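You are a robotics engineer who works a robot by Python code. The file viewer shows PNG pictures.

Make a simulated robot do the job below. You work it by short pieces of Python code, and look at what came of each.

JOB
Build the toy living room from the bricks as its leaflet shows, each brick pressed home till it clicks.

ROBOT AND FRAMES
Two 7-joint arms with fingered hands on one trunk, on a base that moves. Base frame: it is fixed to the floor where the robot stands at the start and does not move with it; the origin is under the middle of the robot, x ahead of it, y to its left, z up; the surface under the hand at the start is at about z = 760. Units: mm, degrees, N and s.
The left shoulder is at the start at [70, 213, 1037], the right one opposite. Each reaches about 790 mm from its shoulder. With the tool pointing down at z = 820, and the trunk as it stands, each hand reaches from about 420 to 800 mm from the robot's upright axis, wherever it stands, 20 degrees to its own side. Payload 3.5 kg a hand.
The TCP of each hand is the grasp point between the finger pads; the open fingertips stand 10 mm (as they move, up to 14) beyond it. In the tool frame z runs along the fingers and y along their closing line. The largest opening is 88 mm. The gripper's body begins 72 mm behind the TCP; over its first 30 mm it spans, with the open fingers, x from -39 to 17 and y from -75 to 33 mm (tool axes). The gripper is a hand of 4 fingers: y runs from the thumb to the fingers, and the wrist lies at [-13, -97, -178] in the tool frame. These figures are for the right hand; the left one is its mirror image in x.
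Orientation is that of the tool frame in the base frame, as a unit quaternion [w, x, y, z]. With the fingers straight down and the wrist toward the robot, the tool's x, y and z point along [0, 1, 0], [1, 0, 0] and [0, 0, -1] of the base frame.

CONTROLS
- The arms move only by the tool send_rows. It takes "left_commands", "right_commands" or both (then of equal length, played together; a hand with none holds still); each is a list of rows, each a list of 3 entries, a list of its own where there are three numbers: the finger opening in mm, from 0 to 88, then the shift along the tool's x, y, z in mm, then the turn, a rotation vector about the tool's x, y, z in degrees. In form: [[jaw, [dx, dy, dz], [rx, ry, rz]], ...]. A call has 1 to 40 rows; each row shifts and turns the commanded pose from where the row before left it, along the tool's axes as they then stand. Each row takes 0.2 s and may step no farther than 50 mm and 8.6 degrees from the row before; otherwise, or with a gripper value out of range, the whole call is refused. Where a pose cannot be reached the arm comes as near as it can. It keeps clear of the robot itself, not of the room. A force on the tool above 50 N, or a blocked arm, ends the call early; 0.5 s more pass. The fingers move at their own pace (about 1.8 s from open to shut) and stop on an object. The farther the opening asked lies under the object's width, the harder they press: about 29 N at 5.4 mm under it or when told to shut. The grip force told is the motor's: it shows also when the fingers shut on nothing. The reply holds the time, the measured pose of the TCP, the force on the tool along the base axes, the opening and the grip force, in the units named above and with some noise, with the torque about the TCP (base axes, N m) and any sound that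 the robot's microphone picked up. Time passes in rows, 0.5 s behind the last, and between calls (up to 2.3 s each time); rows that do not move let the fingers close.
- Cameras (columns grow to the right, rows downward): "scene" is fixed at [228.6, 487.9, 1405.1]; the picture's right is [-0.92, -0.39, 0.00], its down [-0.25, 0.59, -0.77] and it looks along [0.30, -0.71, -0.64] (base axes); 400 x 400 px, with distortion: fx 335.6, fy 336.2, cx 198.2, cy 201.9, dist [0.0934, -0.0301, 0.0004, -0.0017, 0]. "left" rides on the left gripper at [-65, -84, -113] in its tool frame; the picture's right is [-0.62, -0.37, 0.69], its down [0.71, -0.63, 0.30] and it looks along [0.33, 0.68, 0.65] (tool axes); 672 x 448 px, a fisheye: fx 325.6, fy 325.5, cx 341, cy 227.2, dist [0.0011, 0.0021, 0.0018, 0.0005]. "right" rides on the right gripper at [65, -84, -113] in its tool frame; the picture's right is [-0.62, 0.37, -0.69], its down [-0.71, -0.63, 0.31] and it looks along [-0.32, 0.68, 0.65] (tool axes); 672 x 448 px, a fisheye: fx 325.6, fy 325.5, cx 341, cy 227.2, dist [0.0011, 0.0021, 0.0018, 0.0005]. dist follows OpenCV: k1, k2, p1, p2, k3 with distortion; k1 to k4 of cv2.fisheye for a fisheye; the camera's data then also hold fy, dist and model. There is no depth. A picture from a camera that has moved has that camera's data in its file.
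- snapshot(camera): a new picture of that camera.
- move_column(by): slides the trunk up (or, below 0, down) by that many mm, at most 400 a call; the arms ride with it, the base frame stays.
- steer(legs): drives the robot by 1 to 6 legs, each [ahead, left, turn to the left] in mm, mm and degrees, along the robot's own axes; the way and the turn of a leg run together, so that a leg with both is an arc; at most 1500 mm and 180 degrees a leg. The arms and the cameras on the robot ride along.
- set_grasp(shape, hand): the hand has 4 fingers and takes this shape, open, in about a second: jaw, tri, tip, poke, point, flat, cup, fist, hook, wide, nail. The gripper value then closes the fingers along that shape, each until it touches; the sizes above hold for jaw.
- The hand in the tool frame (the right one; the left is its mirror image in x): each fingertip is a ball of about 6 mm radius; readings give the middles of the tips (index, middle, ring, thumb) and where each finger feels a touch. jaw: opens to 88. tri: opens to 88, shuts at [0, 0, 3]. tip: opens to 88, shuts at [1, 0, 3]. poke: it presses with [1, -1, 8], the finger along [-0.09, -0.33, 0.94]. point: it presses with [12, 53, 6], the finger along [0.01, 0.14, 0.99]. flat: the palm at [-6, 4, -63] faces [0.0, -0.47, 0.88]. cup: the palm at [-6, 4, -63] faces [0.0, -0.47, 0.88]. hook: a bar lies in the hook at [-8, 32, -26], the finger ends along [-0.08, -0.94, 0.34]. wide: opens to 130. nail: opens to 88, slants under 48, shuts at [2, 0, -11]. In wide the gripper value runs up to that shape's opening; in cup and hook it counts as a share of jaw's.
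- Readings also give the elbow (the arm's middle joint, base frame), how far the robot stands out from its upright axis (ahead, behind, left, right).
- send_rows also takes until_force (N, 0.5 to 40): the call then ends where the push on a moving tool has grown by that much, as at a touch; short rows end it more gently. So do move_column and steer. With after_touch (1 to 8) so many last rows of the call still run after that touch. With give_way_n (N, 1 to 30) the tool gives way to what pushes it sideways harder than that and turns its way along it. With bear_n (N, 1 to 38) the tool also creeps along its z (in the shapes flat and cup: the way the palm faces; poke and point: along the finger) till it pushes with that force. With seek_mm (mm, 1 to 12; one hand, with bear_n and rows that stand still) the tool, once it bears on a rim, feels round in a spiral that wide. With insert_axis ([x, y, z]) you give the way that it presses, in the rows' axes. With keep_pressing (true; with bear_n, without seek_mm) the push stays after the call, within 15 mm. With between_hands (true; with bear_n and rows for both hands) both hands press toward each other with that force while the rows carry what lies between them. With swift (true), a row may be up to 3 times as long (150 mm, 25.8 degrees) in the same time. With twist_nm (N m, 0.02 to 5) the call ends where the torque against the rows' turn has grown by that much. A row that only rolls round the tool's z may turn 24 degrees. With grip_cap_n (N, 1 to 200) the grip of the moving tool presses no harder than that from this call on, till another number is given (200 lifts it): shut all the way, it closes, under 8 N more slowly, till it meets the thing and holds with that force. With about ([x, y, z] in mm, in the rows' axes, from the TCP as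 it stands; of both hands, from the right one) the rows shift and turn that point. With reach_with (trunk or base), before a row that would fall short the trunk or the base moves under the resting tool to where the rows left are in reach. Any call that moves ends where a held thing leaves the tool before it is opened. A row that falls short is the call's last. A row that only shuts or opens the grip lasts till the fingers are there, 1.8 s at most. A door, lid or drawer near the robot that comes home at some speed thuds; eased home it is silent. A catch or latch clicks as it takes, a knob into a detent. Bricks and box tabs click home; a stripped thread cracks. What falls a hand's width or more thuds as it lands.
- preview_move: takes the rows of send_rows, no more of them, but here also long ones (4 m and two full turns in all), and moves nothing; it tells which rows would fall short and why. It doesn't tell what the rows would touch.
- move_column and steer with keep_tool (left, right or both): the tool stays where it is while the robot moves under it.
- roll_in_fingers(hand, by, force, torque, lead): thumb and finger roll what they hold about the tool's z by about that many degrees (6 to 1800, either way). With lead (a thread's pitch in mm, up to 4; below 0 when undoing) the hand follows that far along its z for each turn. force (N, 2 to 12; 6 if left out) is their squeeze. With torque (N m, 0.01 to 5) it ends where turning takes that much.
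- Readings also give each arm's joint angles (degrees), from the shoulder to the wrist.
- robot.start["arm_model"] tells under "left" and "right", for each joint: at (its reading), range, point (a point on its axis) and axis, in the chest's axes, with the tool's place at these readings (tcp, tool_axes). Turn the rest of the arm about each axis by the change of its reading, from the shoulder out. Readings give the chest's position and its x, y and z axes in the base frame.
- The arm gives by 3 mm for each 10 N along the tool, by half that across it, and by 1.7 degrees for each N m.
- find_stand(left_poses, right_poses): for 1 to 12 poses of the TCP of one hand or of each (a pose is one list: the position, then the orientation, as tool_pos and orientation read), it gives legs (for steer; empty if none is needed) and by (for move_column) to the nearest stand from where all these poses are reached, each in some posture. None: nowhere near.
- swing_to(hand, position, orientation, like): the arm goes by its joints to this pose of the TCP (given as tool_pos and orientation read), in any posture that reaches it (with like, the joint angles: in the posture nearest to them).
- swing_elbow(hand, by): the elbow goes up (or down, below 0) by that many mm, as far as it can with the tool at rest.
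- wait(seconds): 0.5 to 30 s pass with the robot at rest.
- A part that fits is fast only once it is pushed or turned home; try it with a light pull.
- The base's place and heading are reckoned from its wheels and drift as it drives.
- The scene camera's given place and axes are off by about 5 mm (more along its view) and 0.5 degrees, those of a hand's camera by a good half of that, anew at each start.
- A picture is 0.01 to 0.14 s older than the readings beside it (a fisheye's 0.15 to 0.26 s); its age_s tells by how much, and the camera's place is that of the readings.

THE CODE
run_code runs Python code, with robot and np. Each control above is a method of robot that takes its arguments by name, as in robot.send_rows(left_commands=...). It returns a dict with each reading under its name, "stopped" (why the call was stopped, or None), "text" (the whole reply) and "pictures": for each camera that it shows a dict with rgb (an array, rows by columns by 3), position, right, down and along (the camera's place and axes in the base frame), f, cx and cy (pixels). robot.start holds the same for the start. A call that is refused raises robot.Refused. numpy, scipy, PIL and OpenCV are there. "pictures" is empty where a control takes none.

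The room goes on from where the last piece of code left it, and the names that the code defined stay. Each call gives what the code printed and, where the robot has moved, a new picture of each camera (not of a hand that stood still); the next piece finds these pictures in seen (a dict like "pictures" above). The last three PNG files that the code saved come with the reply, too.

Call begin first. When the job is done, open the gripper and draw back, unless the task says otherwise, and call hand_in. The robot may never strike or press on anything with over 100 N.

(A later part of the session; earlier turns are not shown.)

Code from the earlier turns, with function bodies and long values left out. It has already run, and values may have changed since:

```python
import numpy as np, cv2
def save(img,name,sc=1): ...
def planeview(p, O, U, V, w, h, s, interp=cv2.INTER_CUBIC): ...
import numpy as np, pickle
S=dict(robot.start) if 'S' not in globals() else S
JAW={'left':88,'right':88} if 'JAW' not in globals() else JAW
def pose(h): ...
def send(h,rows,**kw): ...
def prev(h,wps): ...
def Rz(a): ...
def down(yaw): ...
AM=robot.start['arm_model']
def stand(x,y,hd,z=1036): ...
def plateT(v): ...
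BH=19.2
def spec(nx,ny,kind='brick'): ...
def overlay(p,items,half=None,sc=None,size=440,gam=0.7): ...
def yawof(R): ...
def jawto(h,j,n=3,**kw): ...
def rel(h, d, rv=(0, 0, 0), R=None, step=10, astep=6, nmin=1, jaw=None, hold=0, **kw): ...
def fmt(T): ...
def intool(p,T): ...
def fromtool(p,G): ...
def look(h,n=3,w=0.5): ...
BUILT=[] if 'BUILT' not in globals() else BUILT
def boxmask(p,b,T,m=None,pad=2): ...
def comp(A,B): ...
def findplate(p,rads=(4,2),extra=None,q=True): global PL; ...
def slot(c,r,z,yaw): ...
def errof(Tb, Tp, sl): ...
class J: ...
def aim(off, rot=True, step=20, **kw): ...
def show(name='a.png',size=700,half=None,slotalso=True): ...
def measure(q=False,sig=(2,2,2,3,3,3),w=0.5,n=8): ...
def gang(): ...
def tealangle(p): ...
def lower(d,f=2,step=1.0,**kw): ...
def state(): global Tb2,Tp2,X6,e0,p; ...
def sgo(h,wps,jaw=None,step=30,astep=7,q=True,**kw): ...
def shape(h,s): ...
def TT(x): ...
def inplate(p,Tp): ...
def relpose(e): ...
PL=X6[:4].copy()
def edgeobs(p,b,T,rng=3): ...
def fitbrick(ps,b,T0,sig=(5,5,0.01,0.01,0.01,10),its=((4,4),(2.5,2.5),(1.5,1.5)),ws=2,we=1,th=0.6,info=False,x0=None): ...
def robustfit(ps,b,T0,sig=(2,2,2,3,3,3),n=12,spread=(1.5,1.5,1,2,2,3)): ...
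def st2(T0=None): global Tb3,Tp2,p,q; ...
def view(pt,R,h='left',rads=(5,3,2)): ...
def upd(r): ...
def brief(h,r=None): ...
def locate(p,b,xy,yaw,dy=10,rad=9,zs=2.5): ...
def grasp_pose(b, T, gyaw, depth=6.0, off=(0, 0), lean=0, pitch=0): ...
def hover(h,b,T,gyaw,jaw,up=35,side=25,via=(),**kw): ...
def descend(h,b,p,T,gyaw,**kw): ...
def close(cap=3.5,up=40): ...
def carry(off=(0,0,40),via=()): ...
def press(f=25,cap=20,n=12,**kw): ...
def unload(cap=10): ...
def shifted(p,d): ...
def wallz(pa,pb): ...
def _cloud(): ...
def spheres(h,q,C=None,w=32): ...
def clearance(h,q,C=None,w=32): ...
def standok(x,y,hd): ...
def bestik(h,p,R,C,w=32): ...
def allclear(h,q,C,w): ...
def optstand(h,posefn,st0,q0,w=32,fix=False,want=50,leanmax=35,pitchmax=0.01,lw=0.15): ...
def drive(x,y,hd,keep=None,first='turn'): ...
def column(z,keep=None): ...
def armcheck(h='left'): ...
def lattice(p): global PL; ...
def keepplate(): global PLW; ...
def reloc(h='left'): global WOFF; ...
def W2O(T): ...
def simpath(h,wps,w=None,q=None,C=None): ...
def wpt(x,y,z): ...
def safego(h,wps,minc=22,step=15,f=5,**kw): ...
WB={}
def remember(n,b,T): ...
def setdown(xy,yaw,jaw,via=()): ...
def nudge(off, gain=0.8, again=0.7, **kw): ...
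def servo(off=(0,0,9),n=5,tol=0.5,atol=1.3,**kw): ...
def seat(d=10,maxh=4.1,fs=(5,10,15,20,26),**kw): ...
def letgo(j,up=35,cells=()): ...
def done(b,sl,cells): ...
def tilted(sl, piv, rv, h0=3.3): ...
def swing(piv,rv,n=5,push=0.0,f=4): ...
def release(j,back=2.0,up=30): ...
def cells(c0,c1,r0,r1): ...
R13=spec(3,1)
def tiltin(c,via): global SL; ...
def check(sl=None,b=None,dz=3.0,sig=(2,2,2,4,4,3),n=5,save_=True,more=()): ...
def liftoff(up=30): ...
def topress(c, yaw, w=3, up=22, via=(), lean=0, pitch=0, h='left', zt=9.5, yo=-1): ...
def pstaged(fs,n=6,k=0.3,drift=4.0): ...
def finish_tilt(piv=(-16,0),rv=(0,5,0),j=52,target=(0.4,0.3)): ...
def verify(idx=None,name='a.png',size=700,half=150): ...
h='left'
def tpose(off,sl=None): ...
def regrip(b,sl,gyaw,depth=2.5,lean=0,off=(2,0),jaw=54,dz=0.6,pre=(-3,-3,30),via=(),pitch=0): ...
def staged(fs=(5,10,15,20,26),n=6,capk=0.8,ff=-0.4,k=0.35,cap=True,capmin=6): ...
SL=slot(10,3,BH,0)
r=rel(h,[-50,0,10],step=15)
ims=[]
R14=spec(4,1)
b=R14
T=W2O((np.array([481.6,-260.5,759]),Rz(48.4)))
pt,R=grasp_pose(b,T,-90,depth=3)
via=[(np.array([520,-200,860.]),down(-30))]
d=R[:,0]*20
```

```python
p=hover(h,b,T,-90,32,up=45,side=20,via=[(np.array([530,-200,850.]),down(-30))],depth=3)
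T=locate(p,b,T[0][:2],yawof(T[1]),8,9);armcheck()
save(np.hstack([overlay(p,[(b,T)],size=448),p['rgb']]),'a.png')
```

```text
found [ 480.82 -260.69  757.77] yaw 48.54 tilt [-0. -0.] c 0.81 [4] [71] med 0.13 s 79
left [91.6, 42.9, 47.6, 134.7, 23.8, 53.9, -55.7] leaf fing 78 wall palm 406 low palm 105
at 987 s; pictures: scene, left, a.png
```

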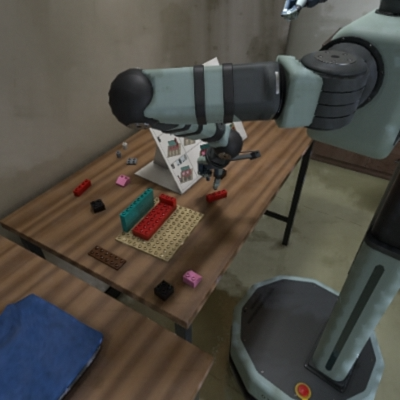

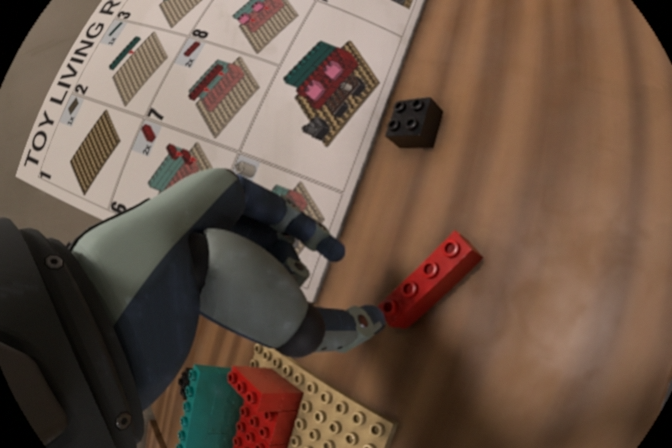

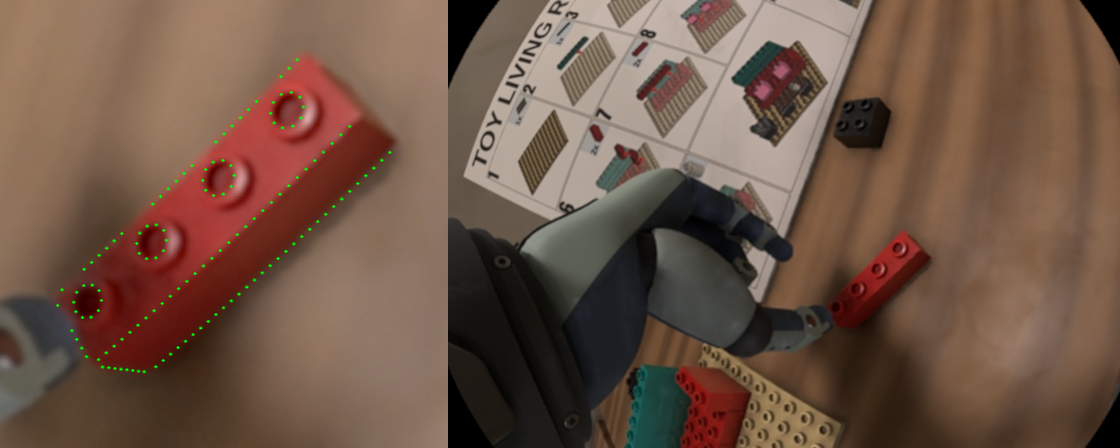

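```python
descend(h,b,p,T,-90,depth=3.5)
close(4,45)
```

```text
above [ 480.88 -261.73  757.56] yaw 48.88 tilt [-0. -0.] [3] s 60
down [ 480.81 -260.74  757.94] yaw 48.88 tilt [-0. -0.] [3] s 57 G [ 0.16 -0.86 17.75]
left t 993.0 pos [481.3, -261.2, 776.6] F [-0.4, -0.4, 0.3] w 9.1 g 3.8 touch [[-1.1, 5.3, 3.7], None, None, [0.1, -10.2, 3.1]] 
left t 995.7 pos [481.1, -262.5, 818.4] F [-0.4, -0.2, 0.1] w 9.1 g 3.4 touch [[-1.0, 5.0, 3.2], None, None, [0.1, -10.0, 3.0]] 
held G [-0.25 -2.34 18.1 ] [-0.41  1.02 -0.65] [2] s 52
at 996 s; pictures: scene, left, a.png
```

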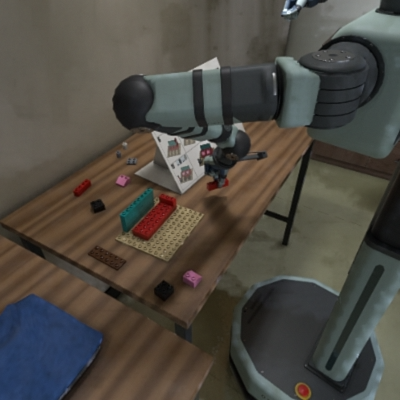

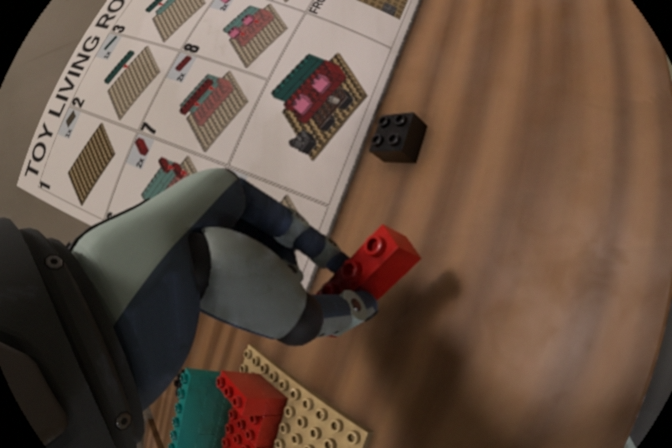

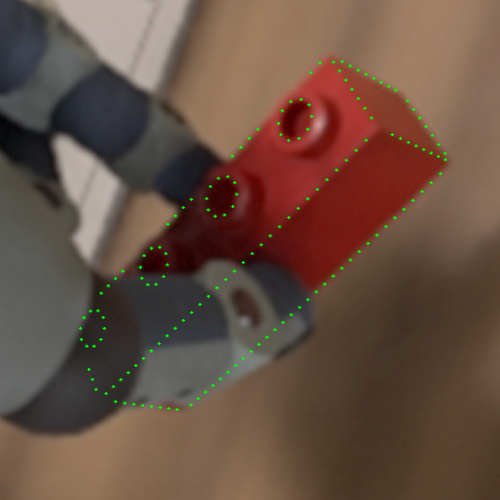

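```python
SL=slot(7.5,2,BH,90);J.sl=tilted(SL,(-8,0),(0,-10,0))
pt,Rt=tpose((-8,3,35));print(pt)
via=[(np.array([520,-215,850.]),down(-30)),(np.array([575,-130,865.]),down(-8))]
wp=via+[(pt,Rt),tpose((0,0,0))]
simpath(h,wp);print(prev(h,wp))
```

```text
[ 601.51 -116.4   842.26]
0 [97.0, 48.0, 50.0, 138.0, 38.0, 54.0, -38.0] e 0 leaf fing 79 wall palm 386 low palm 131
1 [105.0, 59.0, 47.0, 134.0, 50.0, 50.0, -22.0] e 0 leaf fing 84 wall palm 375 low palm 135
2 [101.0, 61.0, 33.0, 131.0, 10.0, 65.0, -50.0] e 0 leaf fing 122 wall palm 333 low palm 126
3 [96.0, 54.0, 28.0, 124.0, -5.0, 64.0, -55.0] e 0 leaf palm 112 wall palm 325 low palm 91
every row is in reach
left fingertips at the last pose, as now bent (base frame): [[620.0, -122.0, 806.0], [599.0, -113.0, 853.0], [597.0, -98.0, 859.0], [596.0, -119.0, 803.0]]
at 996 s; pictures: scene
```

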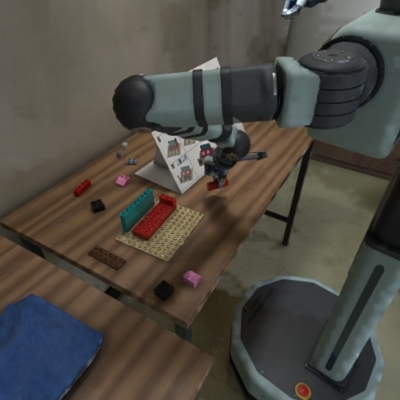

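```python
carry((-8,3,35),via=via);measure();armcheck()
aim((-4,2.5,22),step=8,until_force=3);measure(n=4)
r=nudge((-1.5,2,10),1,0.7);brief(h,r);measure(n=4);show(size=600,half=130)
```

```text
err [-6.26  2.05 37.81] [0.35 0.58 0.19] | G [-0.53 -2.64 17.82] [-0.18  1.56 -0.45] ns [2] [52] med 0.09 s 51 np 31
left [96.6, 65.7, 41.2, 131.6, 12.7, 64.6, -53.5] leaf fing 121 wall palm 334 low palm 130
err [-4.08  2.9  21.11] [-0.2  -0.2  -0.28] | G [-0.3  -1.74 18.58] [-0.41  0.92 -0.88] ns [2] [53] med 0.14 s 48 np 29
left t 1002.7 pos [606.7, -117.6, 816.8] F [0.2, 0.6, -0.3] w 7.4 g 4.2 touch [[-1.1, 5.7, 3.8], None, None, [-1.0, -10.1, 3.1]] 
err [-2.3   1.64  9.51] [-0.76 -1.05  3.67] | G [-1.12 -2.15 18.22] [-0.27  0.06  3.12] ns [2] [61] med 0.08 s 52 np 29
at 1003 s; pictures: scene, left, a.png
```

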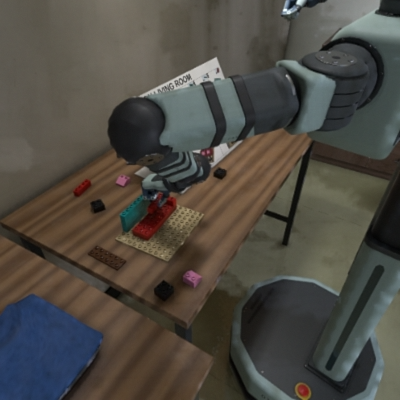

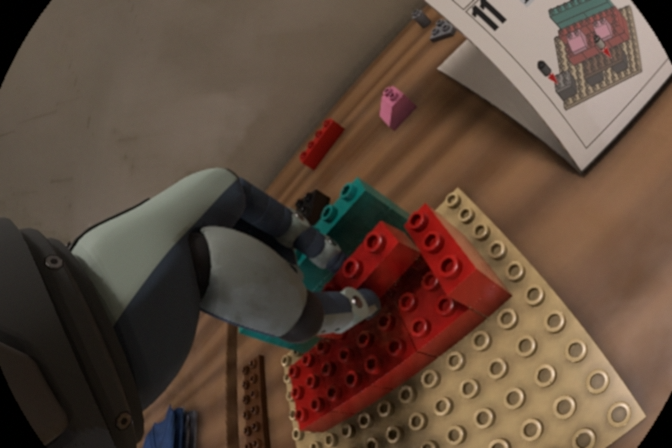

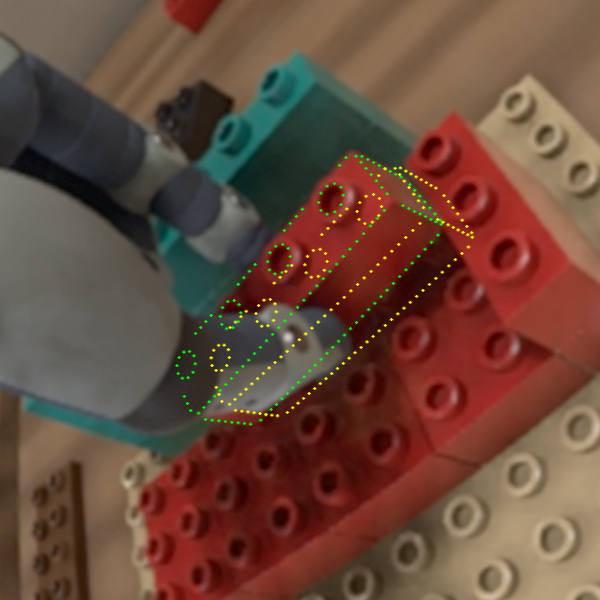

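```python
measure(n=6);measure(n=6);brief(h);print(S['left_fingertips'])
```

```text
err [-2.32  1.53  9.86] [-0.68 -1.19  3.68] | G [-1.13 -2.22 18.03] [-0.12 -0.05  3.1 ] ns [2] [63] med 0.11 s 52 np 27
err [-2.47  1.6  10.  ] [-0.58 -0.59  2.96] | G [-1.06 -2.38 17.86] [-0.22  0.57  2.4 ] ns [2] [58] med 0.08 s 50 np 29
left t 1004.2 pos [606.8, -117.8, 817.0] F [0.4, 0.3, 0.3] w 8.0 g 4.0 touch [[-0.2, 6.1, 4.3], None, None, [-1.0, -9.5, 3.4]] 
[[-0.6, 8.9, 3.5], [7.7, -3.3, -46.2], [20.8, -5.9, -52.4], [-0.8, -15.3, 2.7]]
at 1004 s; pictures: scene
```

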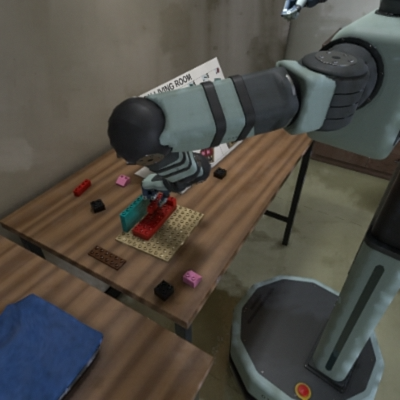

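```python
r=nudge((-0.5,1.5,6),1,0.9);brief(h,r);measure(n=4)
r=nudge((0.5,0.9,3.5),0.9,0.7);brief(h,r);measure(n=4);show(size=600,half=130)
```

```text
left t 1004.9 pos [609.2, -118.4, 812.2] F [-0.2, -0.1, 0.5] w 8.0 g 4.0 touch [[-0.8, 5.4, 3.5], None, None, [-0.5, -9.8, 3.4]] 
err [0.07 1.51 6.15] [ 0.65 -0.25  0.82] | G [-0.6  -2.06 18.14] [0.36 0.45 2.69] ns [2] [57] med 0.13 s 44 np 28
left t 1005.9 pos [610.6, -118.0, 809.7] F [-0.2, 0.6, 0.0] w 7.3 g 4.0 touch [[-1.3, 5.0, 3.3], None, None, [0.2, -9.8, 3.2]] 
err [-0.19  2.79  3.24] [ 2.08  0.96 -2.11] | G [ 0.56 -2.92 17.97] [ 1.74  1.86 -0.05] ns [2] [56] med 0.13 s 44 np 26
at 1006 s; pictures: scene, left, a.png
```

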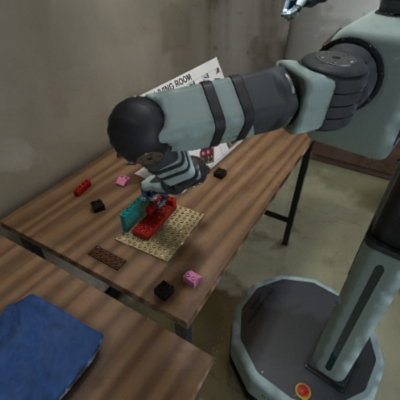

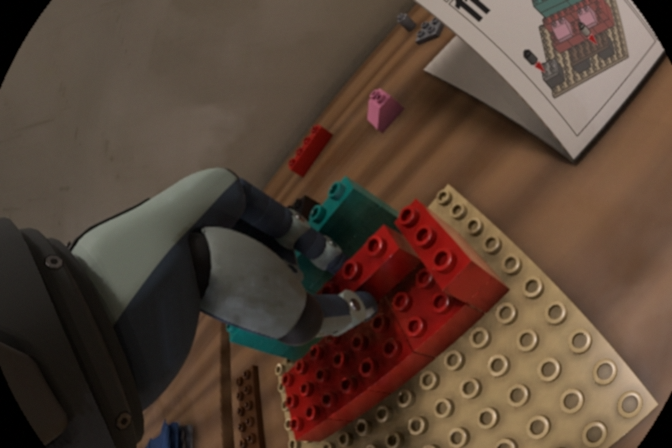

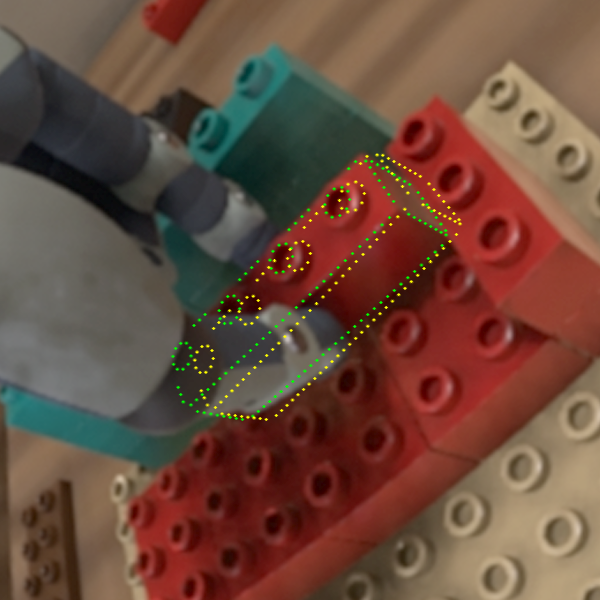

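```python
def mmeasure(k=3,n=4,**kw):
    es=[];Gs=[]
    for i in range(k):
        measure(n=n,**kw);es.append(np.r_[J.e[0],J.e[1]])
    m=np.mean(es,0);J.e=(m[:3],m[3:]);J.Tb=comp(J.Tp,relpose(J.e));J.G=intool(J.p,J.Tb);print('MEAN',m);return J.e
mmeasure(3);show(size=600,half=90,slotalso=False)
```

```text
err [-0.24  2.7   3.17] [ 1.92  1.   -2.24] | G [ 0.49 -2.92 17.96] [ 1.58  1.87 -0.15] ns [2] [57] med 0.18 s 42 np 25
err [-0.2   2.81  3.27] [ 2.28  1.03 -1.93] | G [ 0.68 -2.94 17.94] [1.96 1.92 0.1 ] ns [2] [56] med 0.14 s 44 np 26
err [-0.25  2.8   3.27] [ 2.19  1.09 -1.9 ] | G [ 0.62 -2.99 17.92] [1.89 1.97 0.14] ns [2] [54] med 0.14 s 44 np 25
MEAN [-0.23  2.77  3.23  2.13  1.04 -2.02]
at 1008 s; pictures: scene, a.png
```

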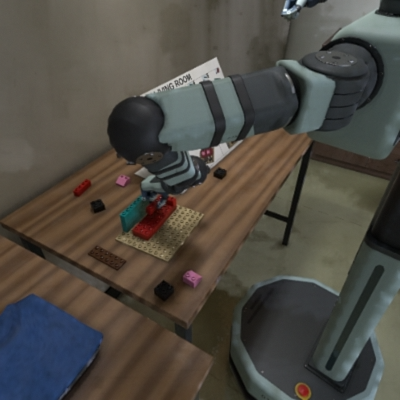

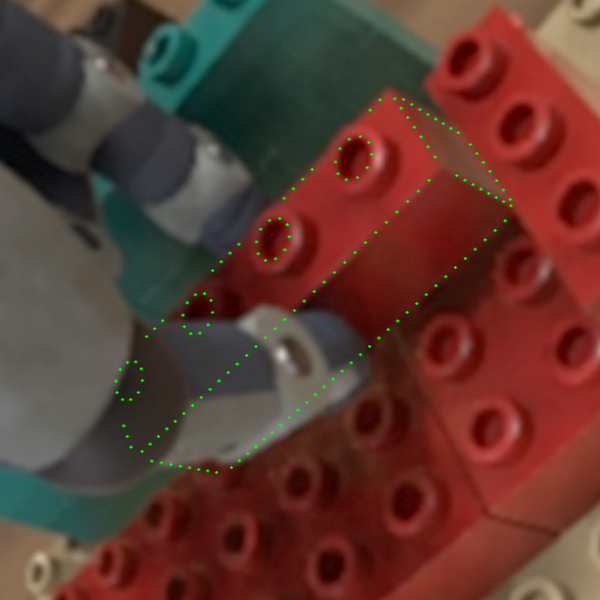

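```python
r=nudge((0.6,0.9,2.5),1,0.8);brief(h,r);mmeasure(2);show(size=600,half=90,slotalso=False)
```

```text
left t 1008.7 pos [609.3, -120.6, 809.4] F [0.2, 0.0, -0.4] w 7.8 g 4.2 touch [[-1.4, 4.8, 4.6], None, None, [-1.1, -9.5, 3.1]] 
err [0.27 0.66 2.12] [0.82 1.3  1.96] | G [ 0.26 -2.72 18.32] [2.45 2.86 2.44] ns [2] [50] med 0.14 s 38 np 24
err [-0.27  0.98  2.34] [ 0.79  1.83 -1.27] | G [ 0.77 -3.17 18.02] [ 1.84  3.44 -0.72] ns [2] [47] med 0.10 s 38 np 25
MEAN [0.   0.82 2.23 0.8  1.57 0.35]
at 1010 s; pictures: scene, a.png
```

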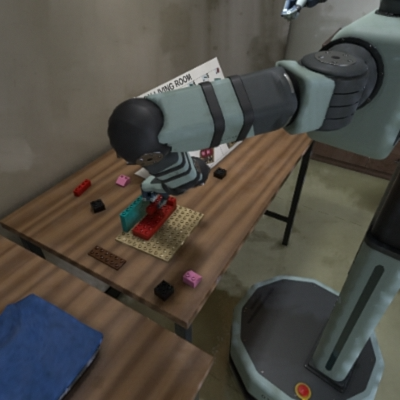

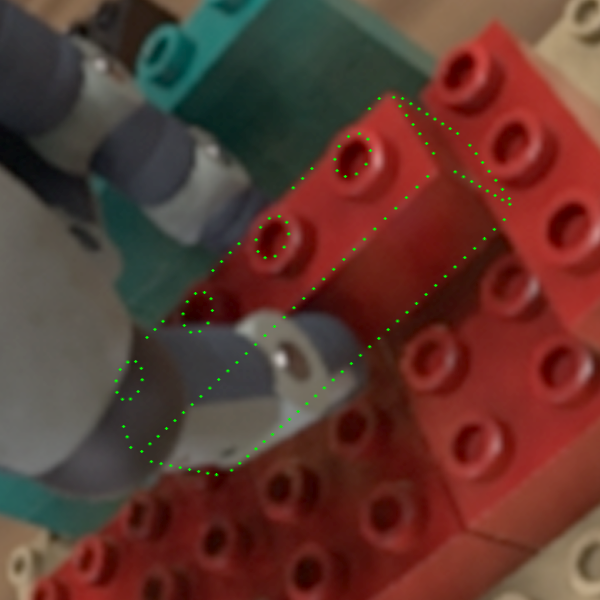

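```python
J.occ=[9]
def measure(q=False,sig=(2,2,2,3,3,3),w=0.5,n=8,navg=3):
    p=look(J.h,n=navg,w=w);m0=p['mask'].copy()
    for i in J.occ: boxmask(p,BUILT[i][0],comp(plateT(PL),BUILT[i][1]),p['mask'],pad=3)
    Tb,I=robustfit([p],J.b,fromtool(p,J.G),sig=sig,n=n);J.G=intool(p,Tb);p['mask']=m0
    Tp,n=findplate(p,extra=(J.b,Tb));J.p,J.Tb,J.Tp,J.I=p,Tb,Tp,I;J.e=errof(Tb,Tp,J.sl)
    if not q: print('err',J.e[0],J.e[1],'| G',J.G[0],gang(),'ns',I['ns'],I['ne'],'med %.2f s %.0f'%(I['med'],I['s']),'np',n)
    return J.e
ims=[]
for i in range(4):
    measure(n=5);ims.append(crop(J.p,290,200,420,330,3) if False else cv2.resize(J.p['rgb'][210:330,310:440],None,fx=3,fy=3,interpolation=cv2.INTER_CUBIC));print(S['left_fingertips'][0],S['left_fingertips'][3],J.I['sd'])
save(np.hstack(ims),'a.png')
```

```text
err [-0.13  0.15  2.1 ] [-0.13  0.76 -0.49] | G [-0.1  -3.1  18.29] [1.07 2.34 0.21] ns [2] [32] med 0.10 s 31 np 25
[-0.6, 8.9, 3.5] [-1.0, -15.0, 2.7] [0.54 0.43 0.48 1.12 0.49 1.16]
err [ 0.34 -0.25  1.85] [-0.83 -0.02 -0.44] | G [-0.54 -2.72 18.61] [0.39 1.52 0.38] ns [2] [34] med 0.08 s 32 np 25
[-0.6, 8.9, 3.5] [-1.0, -15.0, 2.7] [0.53 0.43 0.46 1.06 0.49 1.15]
err [ 0.17 -0.39  1.98] [-0.92 -0.01 -0.47] | G [-0.69 -2.88 18.45] [0.3  1.54 0.37] ns [2] [34] med 0.09 s 32 np 25
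[-0.6, 8.9, 3.5] [-1.0, -15.0, 2.7] [0.53 0.42 0.46 1.04 0.49 1.14]
err [ 0.18 -0.3   1.94] [-0.84 -0.02 -0.33] | G [-0.61 -2.86 18.47] [0.43 1.51 0.48] ns [2] [34] med 0.09 s 31 np 24
[-0.6, 8.9, 3.5] [-1.0, -15.0, 2.7] [0.54 0.43 0.46 1.   0.5  1.1 ]
at 1012 s; pictures: scene, a.png
```

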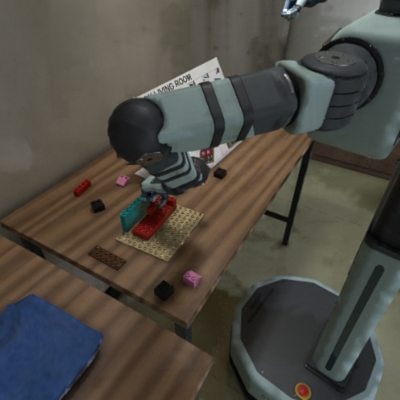

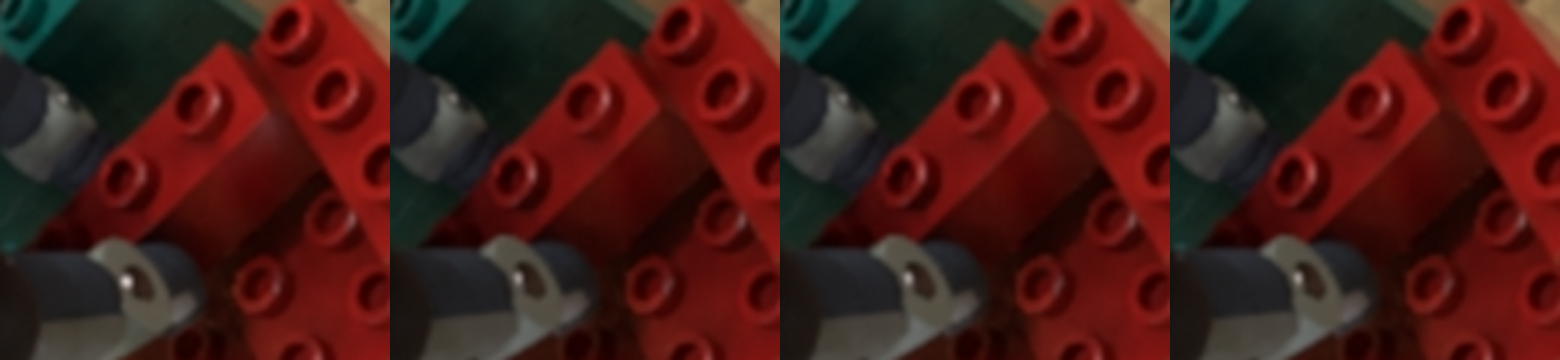

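```python
rel(h,J.Tp[1]@[0.3,0.4,0])
r=lower(6,2);mmeasure(2);print('vs level slot',errof(J.Tb,J.Tp,SL));show(size=600,half=90,slotalso=False)
```

```text
left t 1014.4 pos [610.1, -119.8, 805.3] F [-0.6, 0.3, 0.8] w 7.1 g 3.7 touch [[-1.4, 4.8, 4.0], None, None, [-0.1, -10.4, 3.0]] STOP stopped in row 7 (left hand): the force 
err [ 1.22 -0.89 -1.88] [-1.77  0.31 -1.85] | G [-1.33 -2.6  18.13] [-0.81  1.85 -0.87] ns [2] [29] med 0.09 s 28 np 22
err [ 0.93 -1.23 -1.67] [-2.12  0.45 -2.37] | G [-1.65 -2.83 17.87] [-1.23  1.98 -1.29] ns [2] [26] med 0.08 s 28 np 22
MEAN [ 1.07 -1.06 -1.78 -1.94  0.38 -2.11]
vs level slot (array([ 0.95, -1.06,  2.91]), array([-2.12, -9.62, -1.93]))
at 1015 s; pictures: scene, left, a.png
```

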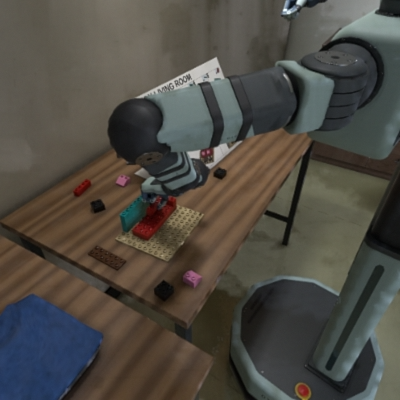

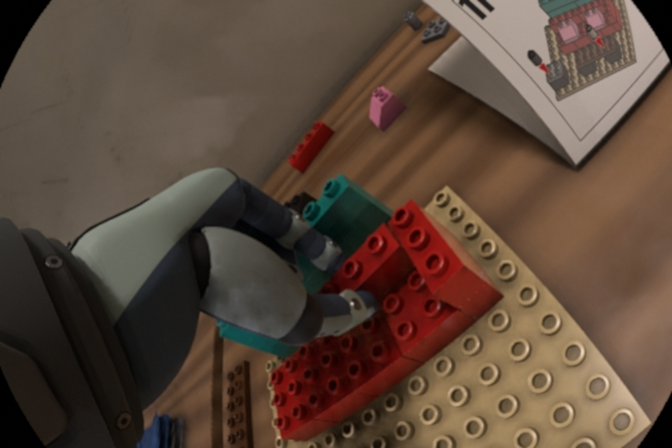

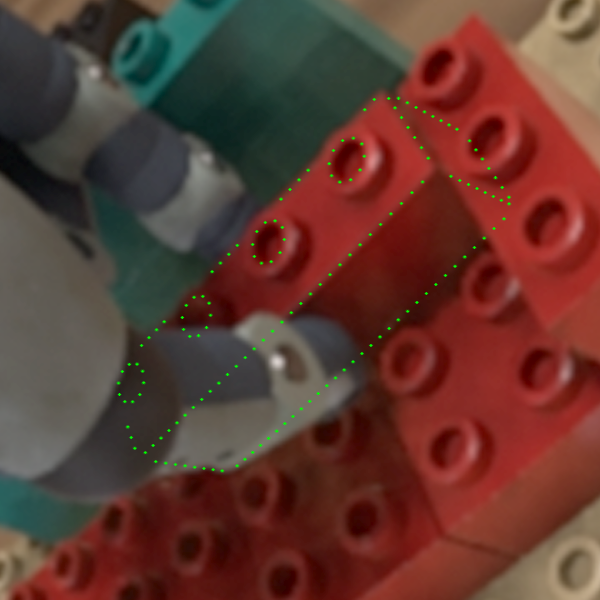

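```python
swing((-8,0),(0,3,0));measure(n=4);print('vs level slot',errof(J.Tb,J.Tp,SL))
release(17,back=1.5,up=30)
r=rel(h,[-12,25,10],step=8)
e=check(dz=3)
```

```text
left t 1016.6 pos [609.4, -118.9, 805.2] F [0.8, -0.3, 0.5] w 7.1 g 4.0 touch [[-1.1, 5.1, 4.1], None, None, [-1.3, -9.7, 2.4]] 
err [ 1.11 -0.22 -2.02] [-0.74  2.9  -0.98] | G [-0.81 -2.59 17.96] [ 0.58  1.59 -0.27] ns [2] [30] med 0.07 s 29 np 24
vs level slot (array([ 0.99, -0.22,  2.66]), array([-0.82, -7.1 , -0.91]))
left t 1019.0 pos [609.8, -119.3, 805.2] F [-0.2, 0.3, 0.3] w 16.7 g 0.1 touch [[0.2, 29.2, -17.9], None, None, None] 
[[-0.4, 15.1, 3.7], [7.0, -2.7, -42.6], [21.2, -6.4, -46.5], [1.3, -16.0, 3.0]]
left t 1020.5 pos [609.8, -120.6, 816.5] F [0.4, -0.3, 0.4] w 15.2 g 0.0 touch None 
check [0.9  0.12 2.66] [ 0.25 -7.46  0.2 ] [4] s 66 np 38 PL [574.53 -85.33 768.81  -3.73]
at 1023 s; pictures: scene, left, a.png
```

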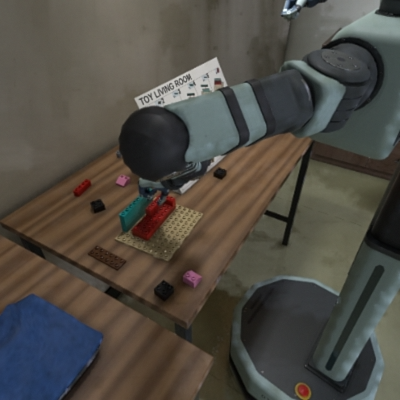

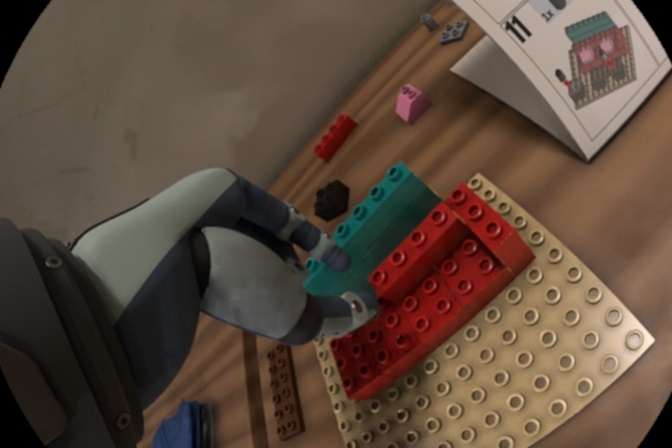

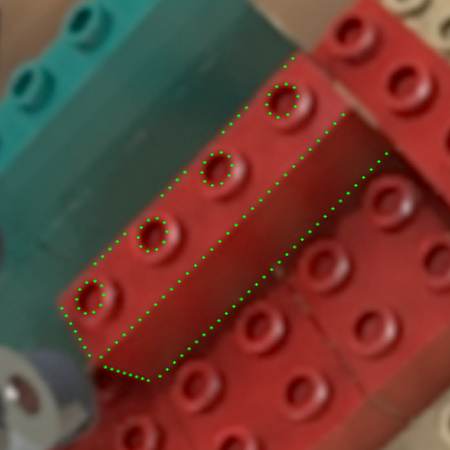

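```python
r=jawto(h,4,3,grip_cap_n=4);print(S['left_fingertips'],S['left_grip_width'])
topress(SL[0]+[-1.2,0,BH+3.2],0,w=4,up=20,pitch=3)
p=look(h);save(cv2.resize(p['rgb'][170:370,270:500],None,fx=3,fy=3,interpolation=cv2.INTER_CUBIC),'a.png')
```

```text
[[-1.4, 8.3, 4.3], [8.0, -3.8, -40.6], [21.2, -6.4, -46.5], [-0.5, -9.8, 2.6]] 3.5
left t 1032.7 pos [610.9, -120.5, 816.9] F [-0.4, 1.0, 0.9] w 2.1 g 0.0 touch [[-0.7, 7.1, 7.9], None, None, [-1.9, -6.7, 7.1]] STOP stopped in row 10 (left hand): the force
[-1.4  8.3  4.3] [-0.5 -9.8  2.6] [[-1.4, 8.3, 4.3], [8.0, -3.8, -40.6], [21.2, -6.4, -46.5], [-0.5, -9.8, 2.6]] height over aim 0.3
at 1033 s; pictures: scene, left, a.png
```

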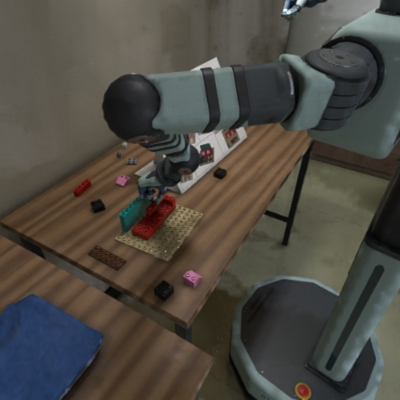

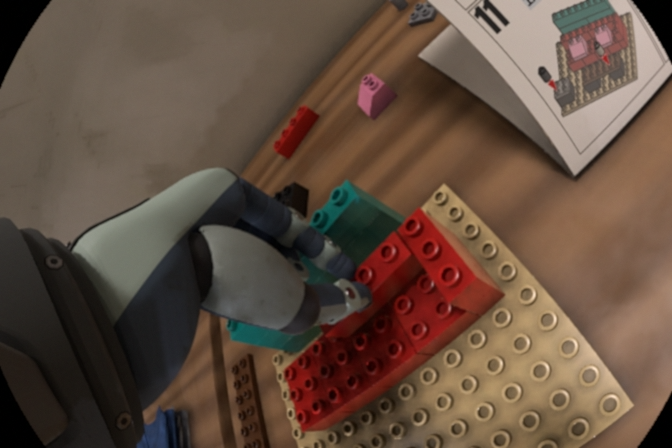

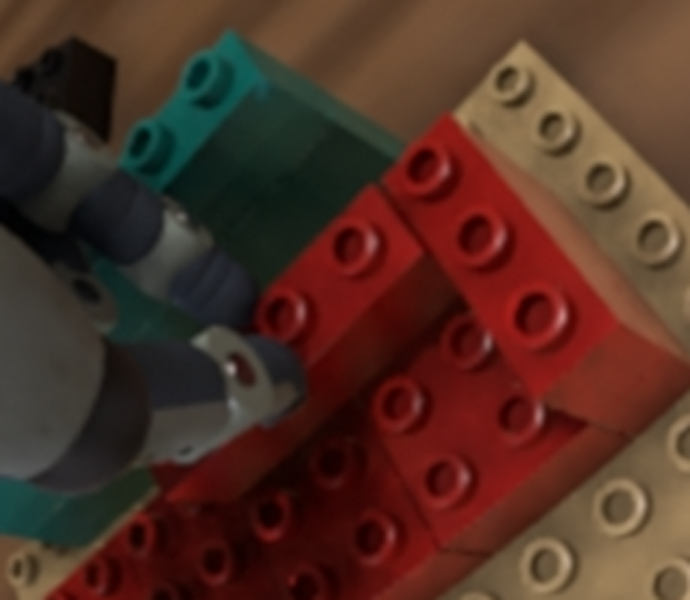

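```python
J.sl=SL;J.G=intool(p,comp(J.Tp,relpose((np.array([0.8,0,2.5]),np.array([0,-5.,0])))))
measure(n=6,sig=(1.5,1,2,1.5,5,1.5))
R=pose(h)[1];d=J.Tp[1]@[1.0,0,0]
r=send(h,[[JAW[h],[float(v) for v in R.T@d/3],[0,0,0]]]*3+[[JAW[h],[0,0,0],[0,0,0]]]*4,bear_n=4,insert_axis=[float(v) for v in R.T@[0,0,-1.]],grip_cap_n=10);brief(h,r)
measure(n=6,sig=(1.5,1,2,1.5,5,1.5));show(size=600,half=90,slotalso=False)
```

```text
err [0.98 0.41 2.51] [ 0.49 -6.02  0.2 ] | G [ 1.12  0.49 29.44] [ 0.73 -2.68  0.35] ns [2] [42] med 0.10 s 34 np 32
left t 1035.3 pos [611.4, -120.4, 817.0] F [-1.5, 0.5, 3.9] w 6.2 g 4.6 touch [[-1.6, 5.9, 9.1], None, None, [0.5, -7.1, 8.0]] 
err [1.3  0.6  1.94] [ 0.53 -5.9   0.34] | G [ 1.07  0.16 30.31] [ 0.85 -2.53  0.49] ns [1] [42] med 0.08 s 30 np 30
at 1036 s; pictures: scene, a.png
```

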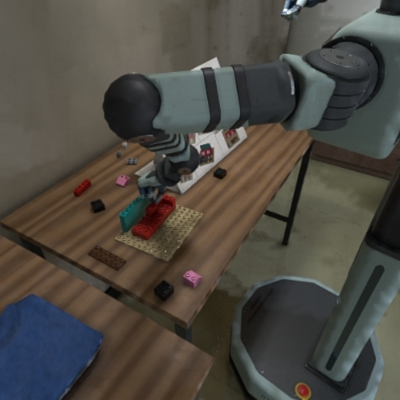

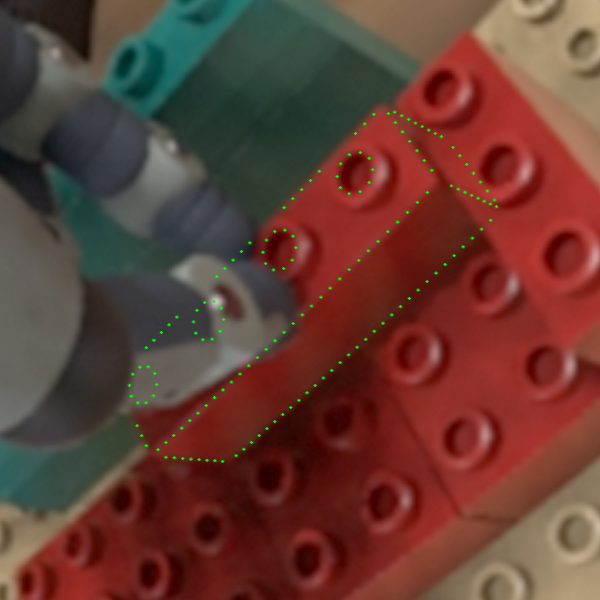

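```python
def rock(rv,d,f,n=4,hold=3,about=(0,0,8.5),**kw):
    R=pose(h)[1];rv=R.T@(J.Tp[1]@np.array(rv,float))/n;d=R.T@(J.Tp[1]@np.array(d,float))/n
    r=send(h,[[JAW[h],[float(v) for v in d],[float(v) for v in rv]]]*n+[[JAW[h],[0,0,0],[0,0,0]]]*hold,bear_n=f,insert_axis=[float(v) for v in R.T@[0,0,-1.]],about=[float(v) for v in about],**kw);brief(h,r);return r
r=rock((0,7,0),(0.5,0,0),7,grip_cap_n=14)
J.G=intool(look(h),J.Tb);measure(n=6,sig=(2,1.5,2,1.5,5,1.5));show(size=600,half=90,slotalso=False)
```

```text
left t 1037.4 pos [614.9, -121.8, 816.5] F [1.1, 0.5, 7.2] w 6.2 g 4.8 touch [[-1.5, 5.4, 9.2], None, None, [-0.5, -7.0, 7.5]] 
err [0.98 0.31 1.43] [ 1.02 -0.92  0.29] | G [ 1.32  0.31 29.76] [ 1.54 -4.6   0.19] ns [1] [36] med 0.08 s 27 np 36
at 1038 s; pictures: scene, left, a.png
```

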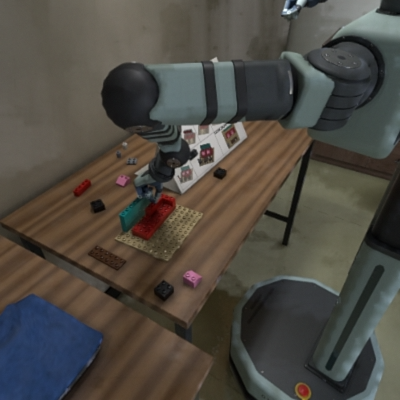

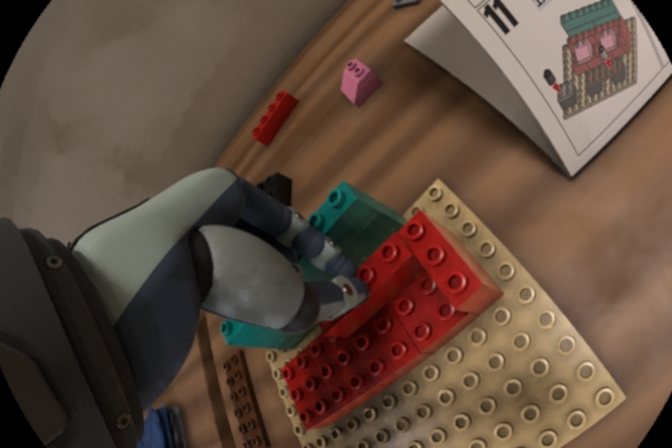

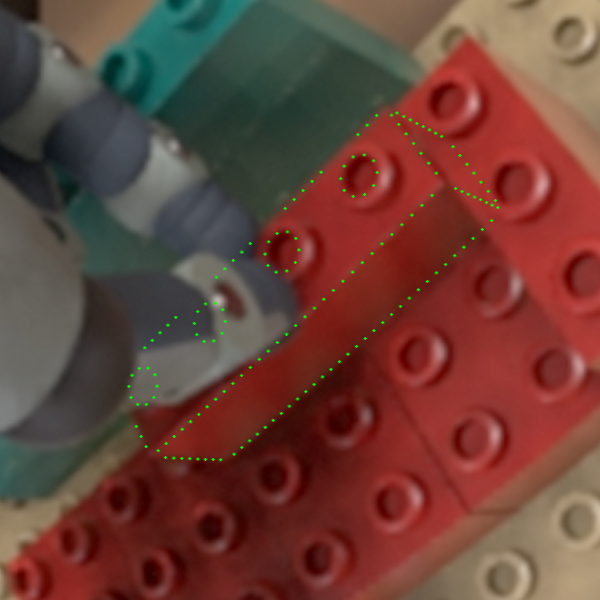

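```python
r=jawto(h,4,1,grip_cap_n=20) if False else None
ok=pstaged((11,15,19));print(ok)
```

```text
>> t=1039.9 heard: click
left t 1039.9 pos [614.2, -122.0, 812.7] F [0.2, 1.9, 10.3] w 5.9 g 4.9 touch [[-2.1, 5.4, 8.2], None, None, [0.5, -7.0, 7.8]] 
True
at 1040 s; pictures: scene
```

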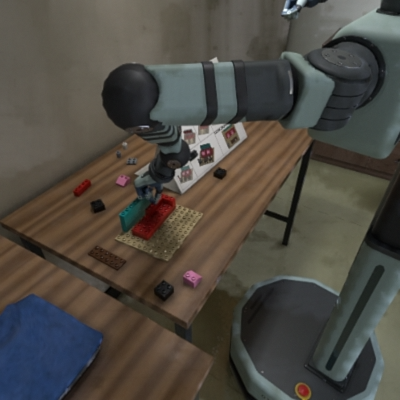

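```python
print(liftoff(35))
r=rel(h,[-15,30,10],step=10);e=check(dz=0)
done(R14,SL,[])
b,T=WB['r14far'];T=W2O(T)
pt,R=grasp_pose(b,T,-90,depth=3.5)
via=[(np.array([600,-90,895.]),down(-4)),(np.array([820,-90,885.]),R)]
p=hover(h,b,T,-90,30,up=45,side=20,via=via,depth=3.5);armcheck()
T=locate(p,b,T[0][:2],yawof(T[1]),8,9)
save(np.hstack([overlay(p,[(b,T)],size=448),p['rgb']]),'b.png')
```

```text
left t 1041.7 pos [614.6, -121.1, 814.0] F [0.1, 0.0, 1.1] w 5.9 g 4.8 touch [[-3.2, 5.1, 6.7], None, None, [-1.1, -1.8, 3.4]] 
left t 1042.6 pos [612.5, -120.9, 813.8] F [-1.7, 0.7, 0.0] w 11.4 g 0.1 touch [[-1.7, 10.5, 8.3], None, None, None] 
left t 1044.1 pos [613.2, -121.0, 822.0] F [0.5, -0.1, 0.6] w 11.5 g 0.0 touch None 
True
check [-0.14 -0.38 -0.22] [-0.57  0.14 -0.49] [4] s 68 np 54 PL [577.44 -86.37 770.19  -3.25]
left [88.1, 26.6, 46.8, 46.3, 29.4, 1.4, -38.0] leaf cam 84 wall palm 56 low palm 102
found [ 867.86 -135.49  758.29] yaw 92.79 tilt [-0. -0.] c 0.84 [4] [74] med 0.11 s 80
at 1051 s; pictures: scene, left, a.png, b.png
```

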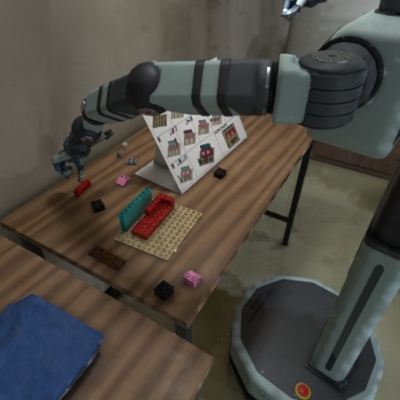

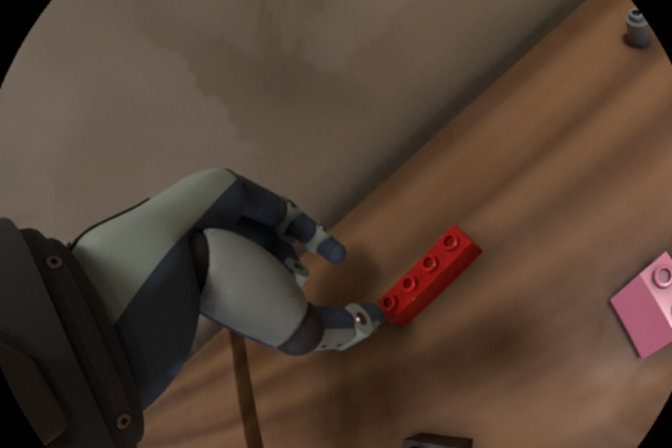

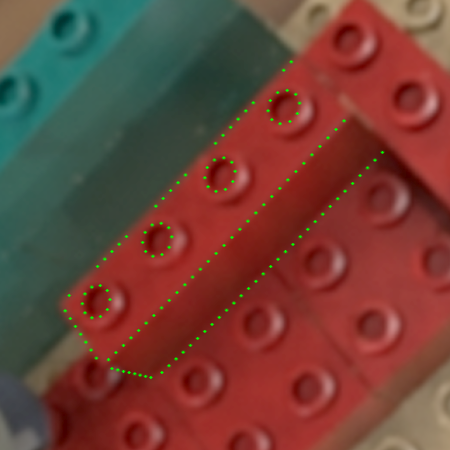

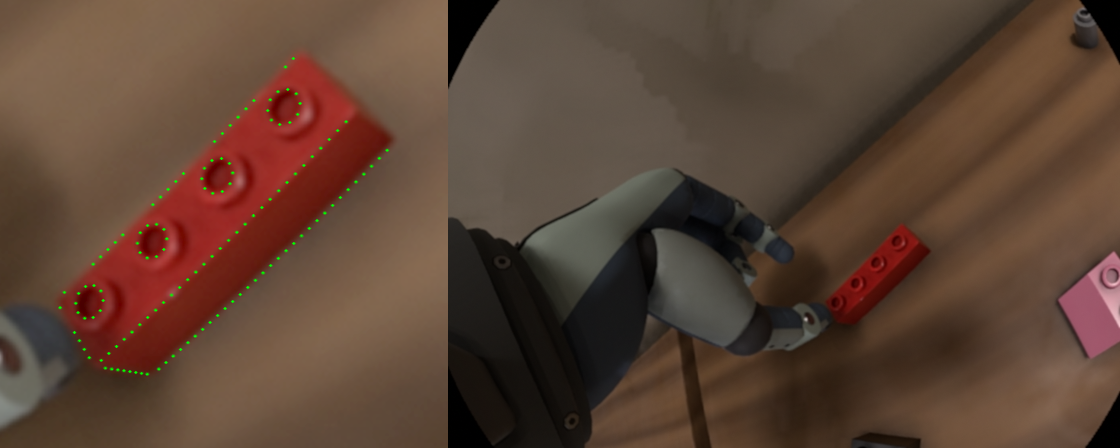

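```python
descend(h,b,p,T,-90,depth=3.5,off=(0,-1.0))
close(4,45)
SL=slot(3.5,2,BH,90);J.sl=tilted(SL,(-8,0),(0,-10,0));J.occ=[]
pt,Rt=tpose((-8,3,35));print(pt)
via=[(np.array([820,-90,885.]),pose(h)[1]),(np.array([610,-55,890.]),down(-3))]
wp=via+[(pt,Rt),tpose((0,0,0))]
simpath(h,wp);print(prev(h,wp))
```

```text
above [ 869.26 -134.29  757.69] yaw 92.92 tilt [-0. -0.] [2] s 58
down [ 868.53 -134.68  758.78] yaw 93.16 tilt [-0. -0.] [3] s 59 G [ 0.12 -2.35 16.86]
left t 1057.8 pos [870.8, -134.1, 775.6] F [1.4, 0.2, 0.3] w 10.8 g 3.7 touch [[-0.4, 7.1, 4.0], None, None, [0.4, -9.4, 2.1]] 
left t 1060.5 pos [870.9, -134.5, 820.2] F [0.3, -0.1, -0.9] w 10.8 g 3.9 touch [[-0.2, 7.2, 3.6], None, None, [0.1, -9.3, 1.8]] 
held G [ 0.19 -0.92 16.93] [ 0.4  -0.33 -0.57] [2] s 50
[609.65 -52.96 841.42]
0 [105.0, 41.0, 45.0, 76.0, 37.0, 12.0, -34.0] e 0 leaf cam 67 wall palm 71 low palm 124
1 [123.0, 77.0, 37.0, 130.0, 47.0, 39.0, -38.0] e 0 leaf cam 82 wall palm 135 low palm 167
2 [107.0, 80.0, 28.0, 129.0, 2.0, 52.0, -71.0] e 0 leaf cam 181 wall palm 332 low palm 125
3 [98.0, 71.0, 27.0, 122.0, -10.0, 52.0, -71.0] e 0 leaf cam 160 wall palm 324 low palm 90
every row is in reach
left fingertips at the last pose, as now bent (base frame): [[628.0, -56.0, 805.0], [607.0, -47.0, 852.0], [605.0, -33.0, 857.0], [604.0, -55.0, 803.0]]
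at 1061 s; pictures: scene, left, a.png
```

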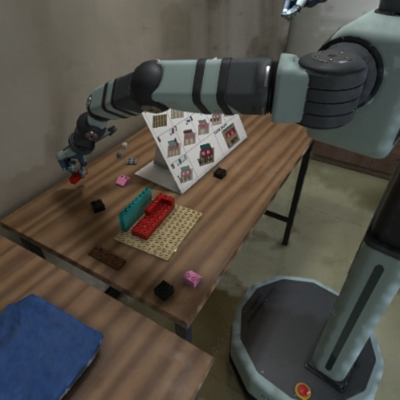

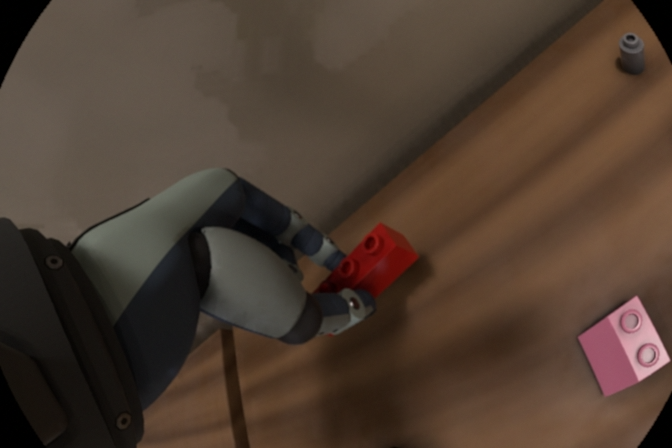

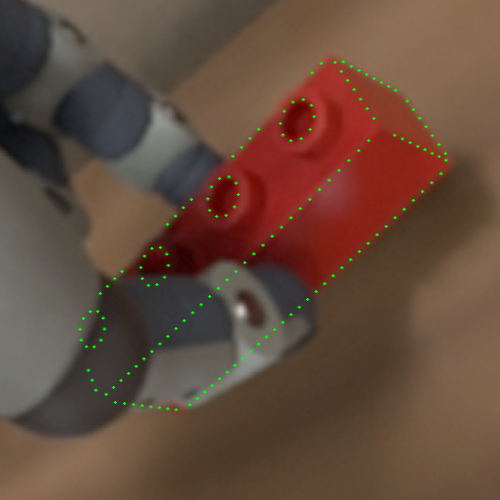

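```python
carry((-8,3,35),via=via);measure();armcheck()
aim((-4,2.5,22),step=8,until_force=3);measure(n=4)
r=nudge((-1.0,2,10),1,0.7);brief(h,r);J.occ=[10];mmeasure(2);show(size=600,half=110)
```

```text
err [-9.18  5.31 36.11] [ 0.28  1.35 -0.33] | G [ 0.12 -0.96 17.09] [ 0.38  0.79 -0.84] ns [2] [51] med 0.10 s 50 np 43
left [104.5, 81.4, 32.1, 128.9, 3.4, 51.7, -71.5] leaf cam 186 wall palm 335 low palm 126
err [-4.    1.24 22.2 ] [-0.18 -0.39 -0.31] | G [ 0.22 -0.68 17.38] [ 0.39  0.65 -0.76] ns [2] [53] med 0.11 s 49 np 39
left t 1067.9 pos [616.2, -55.5, 815.9] F [-0.2, 0.2, 0.1] w 10.8 g 3.7 touch [[-0.5, 7.0, 3.9], None, None, [0.2, -9.5, 2.1]] 
err [-0.8   2.8  10.38] [0.59 0.07 0.77] | G [ 0.24 -1.12 16.99] [ 0.76  0.81 -0.27] ns [2] [45] med 0.09 s 39 np 37
err [-0.82  2.83 10.51] [0.56 0.01 0.75] | G [ 0.2  -1.16 16.94] [ 0.73  0.78 -0.29] ns [2] [45] med 0.09 s 39 np 37
MEAN [-0.81  2.81 10.45  0.57  0.04  0.76]
at 1069 s; pictures: scene, left, a.png
```

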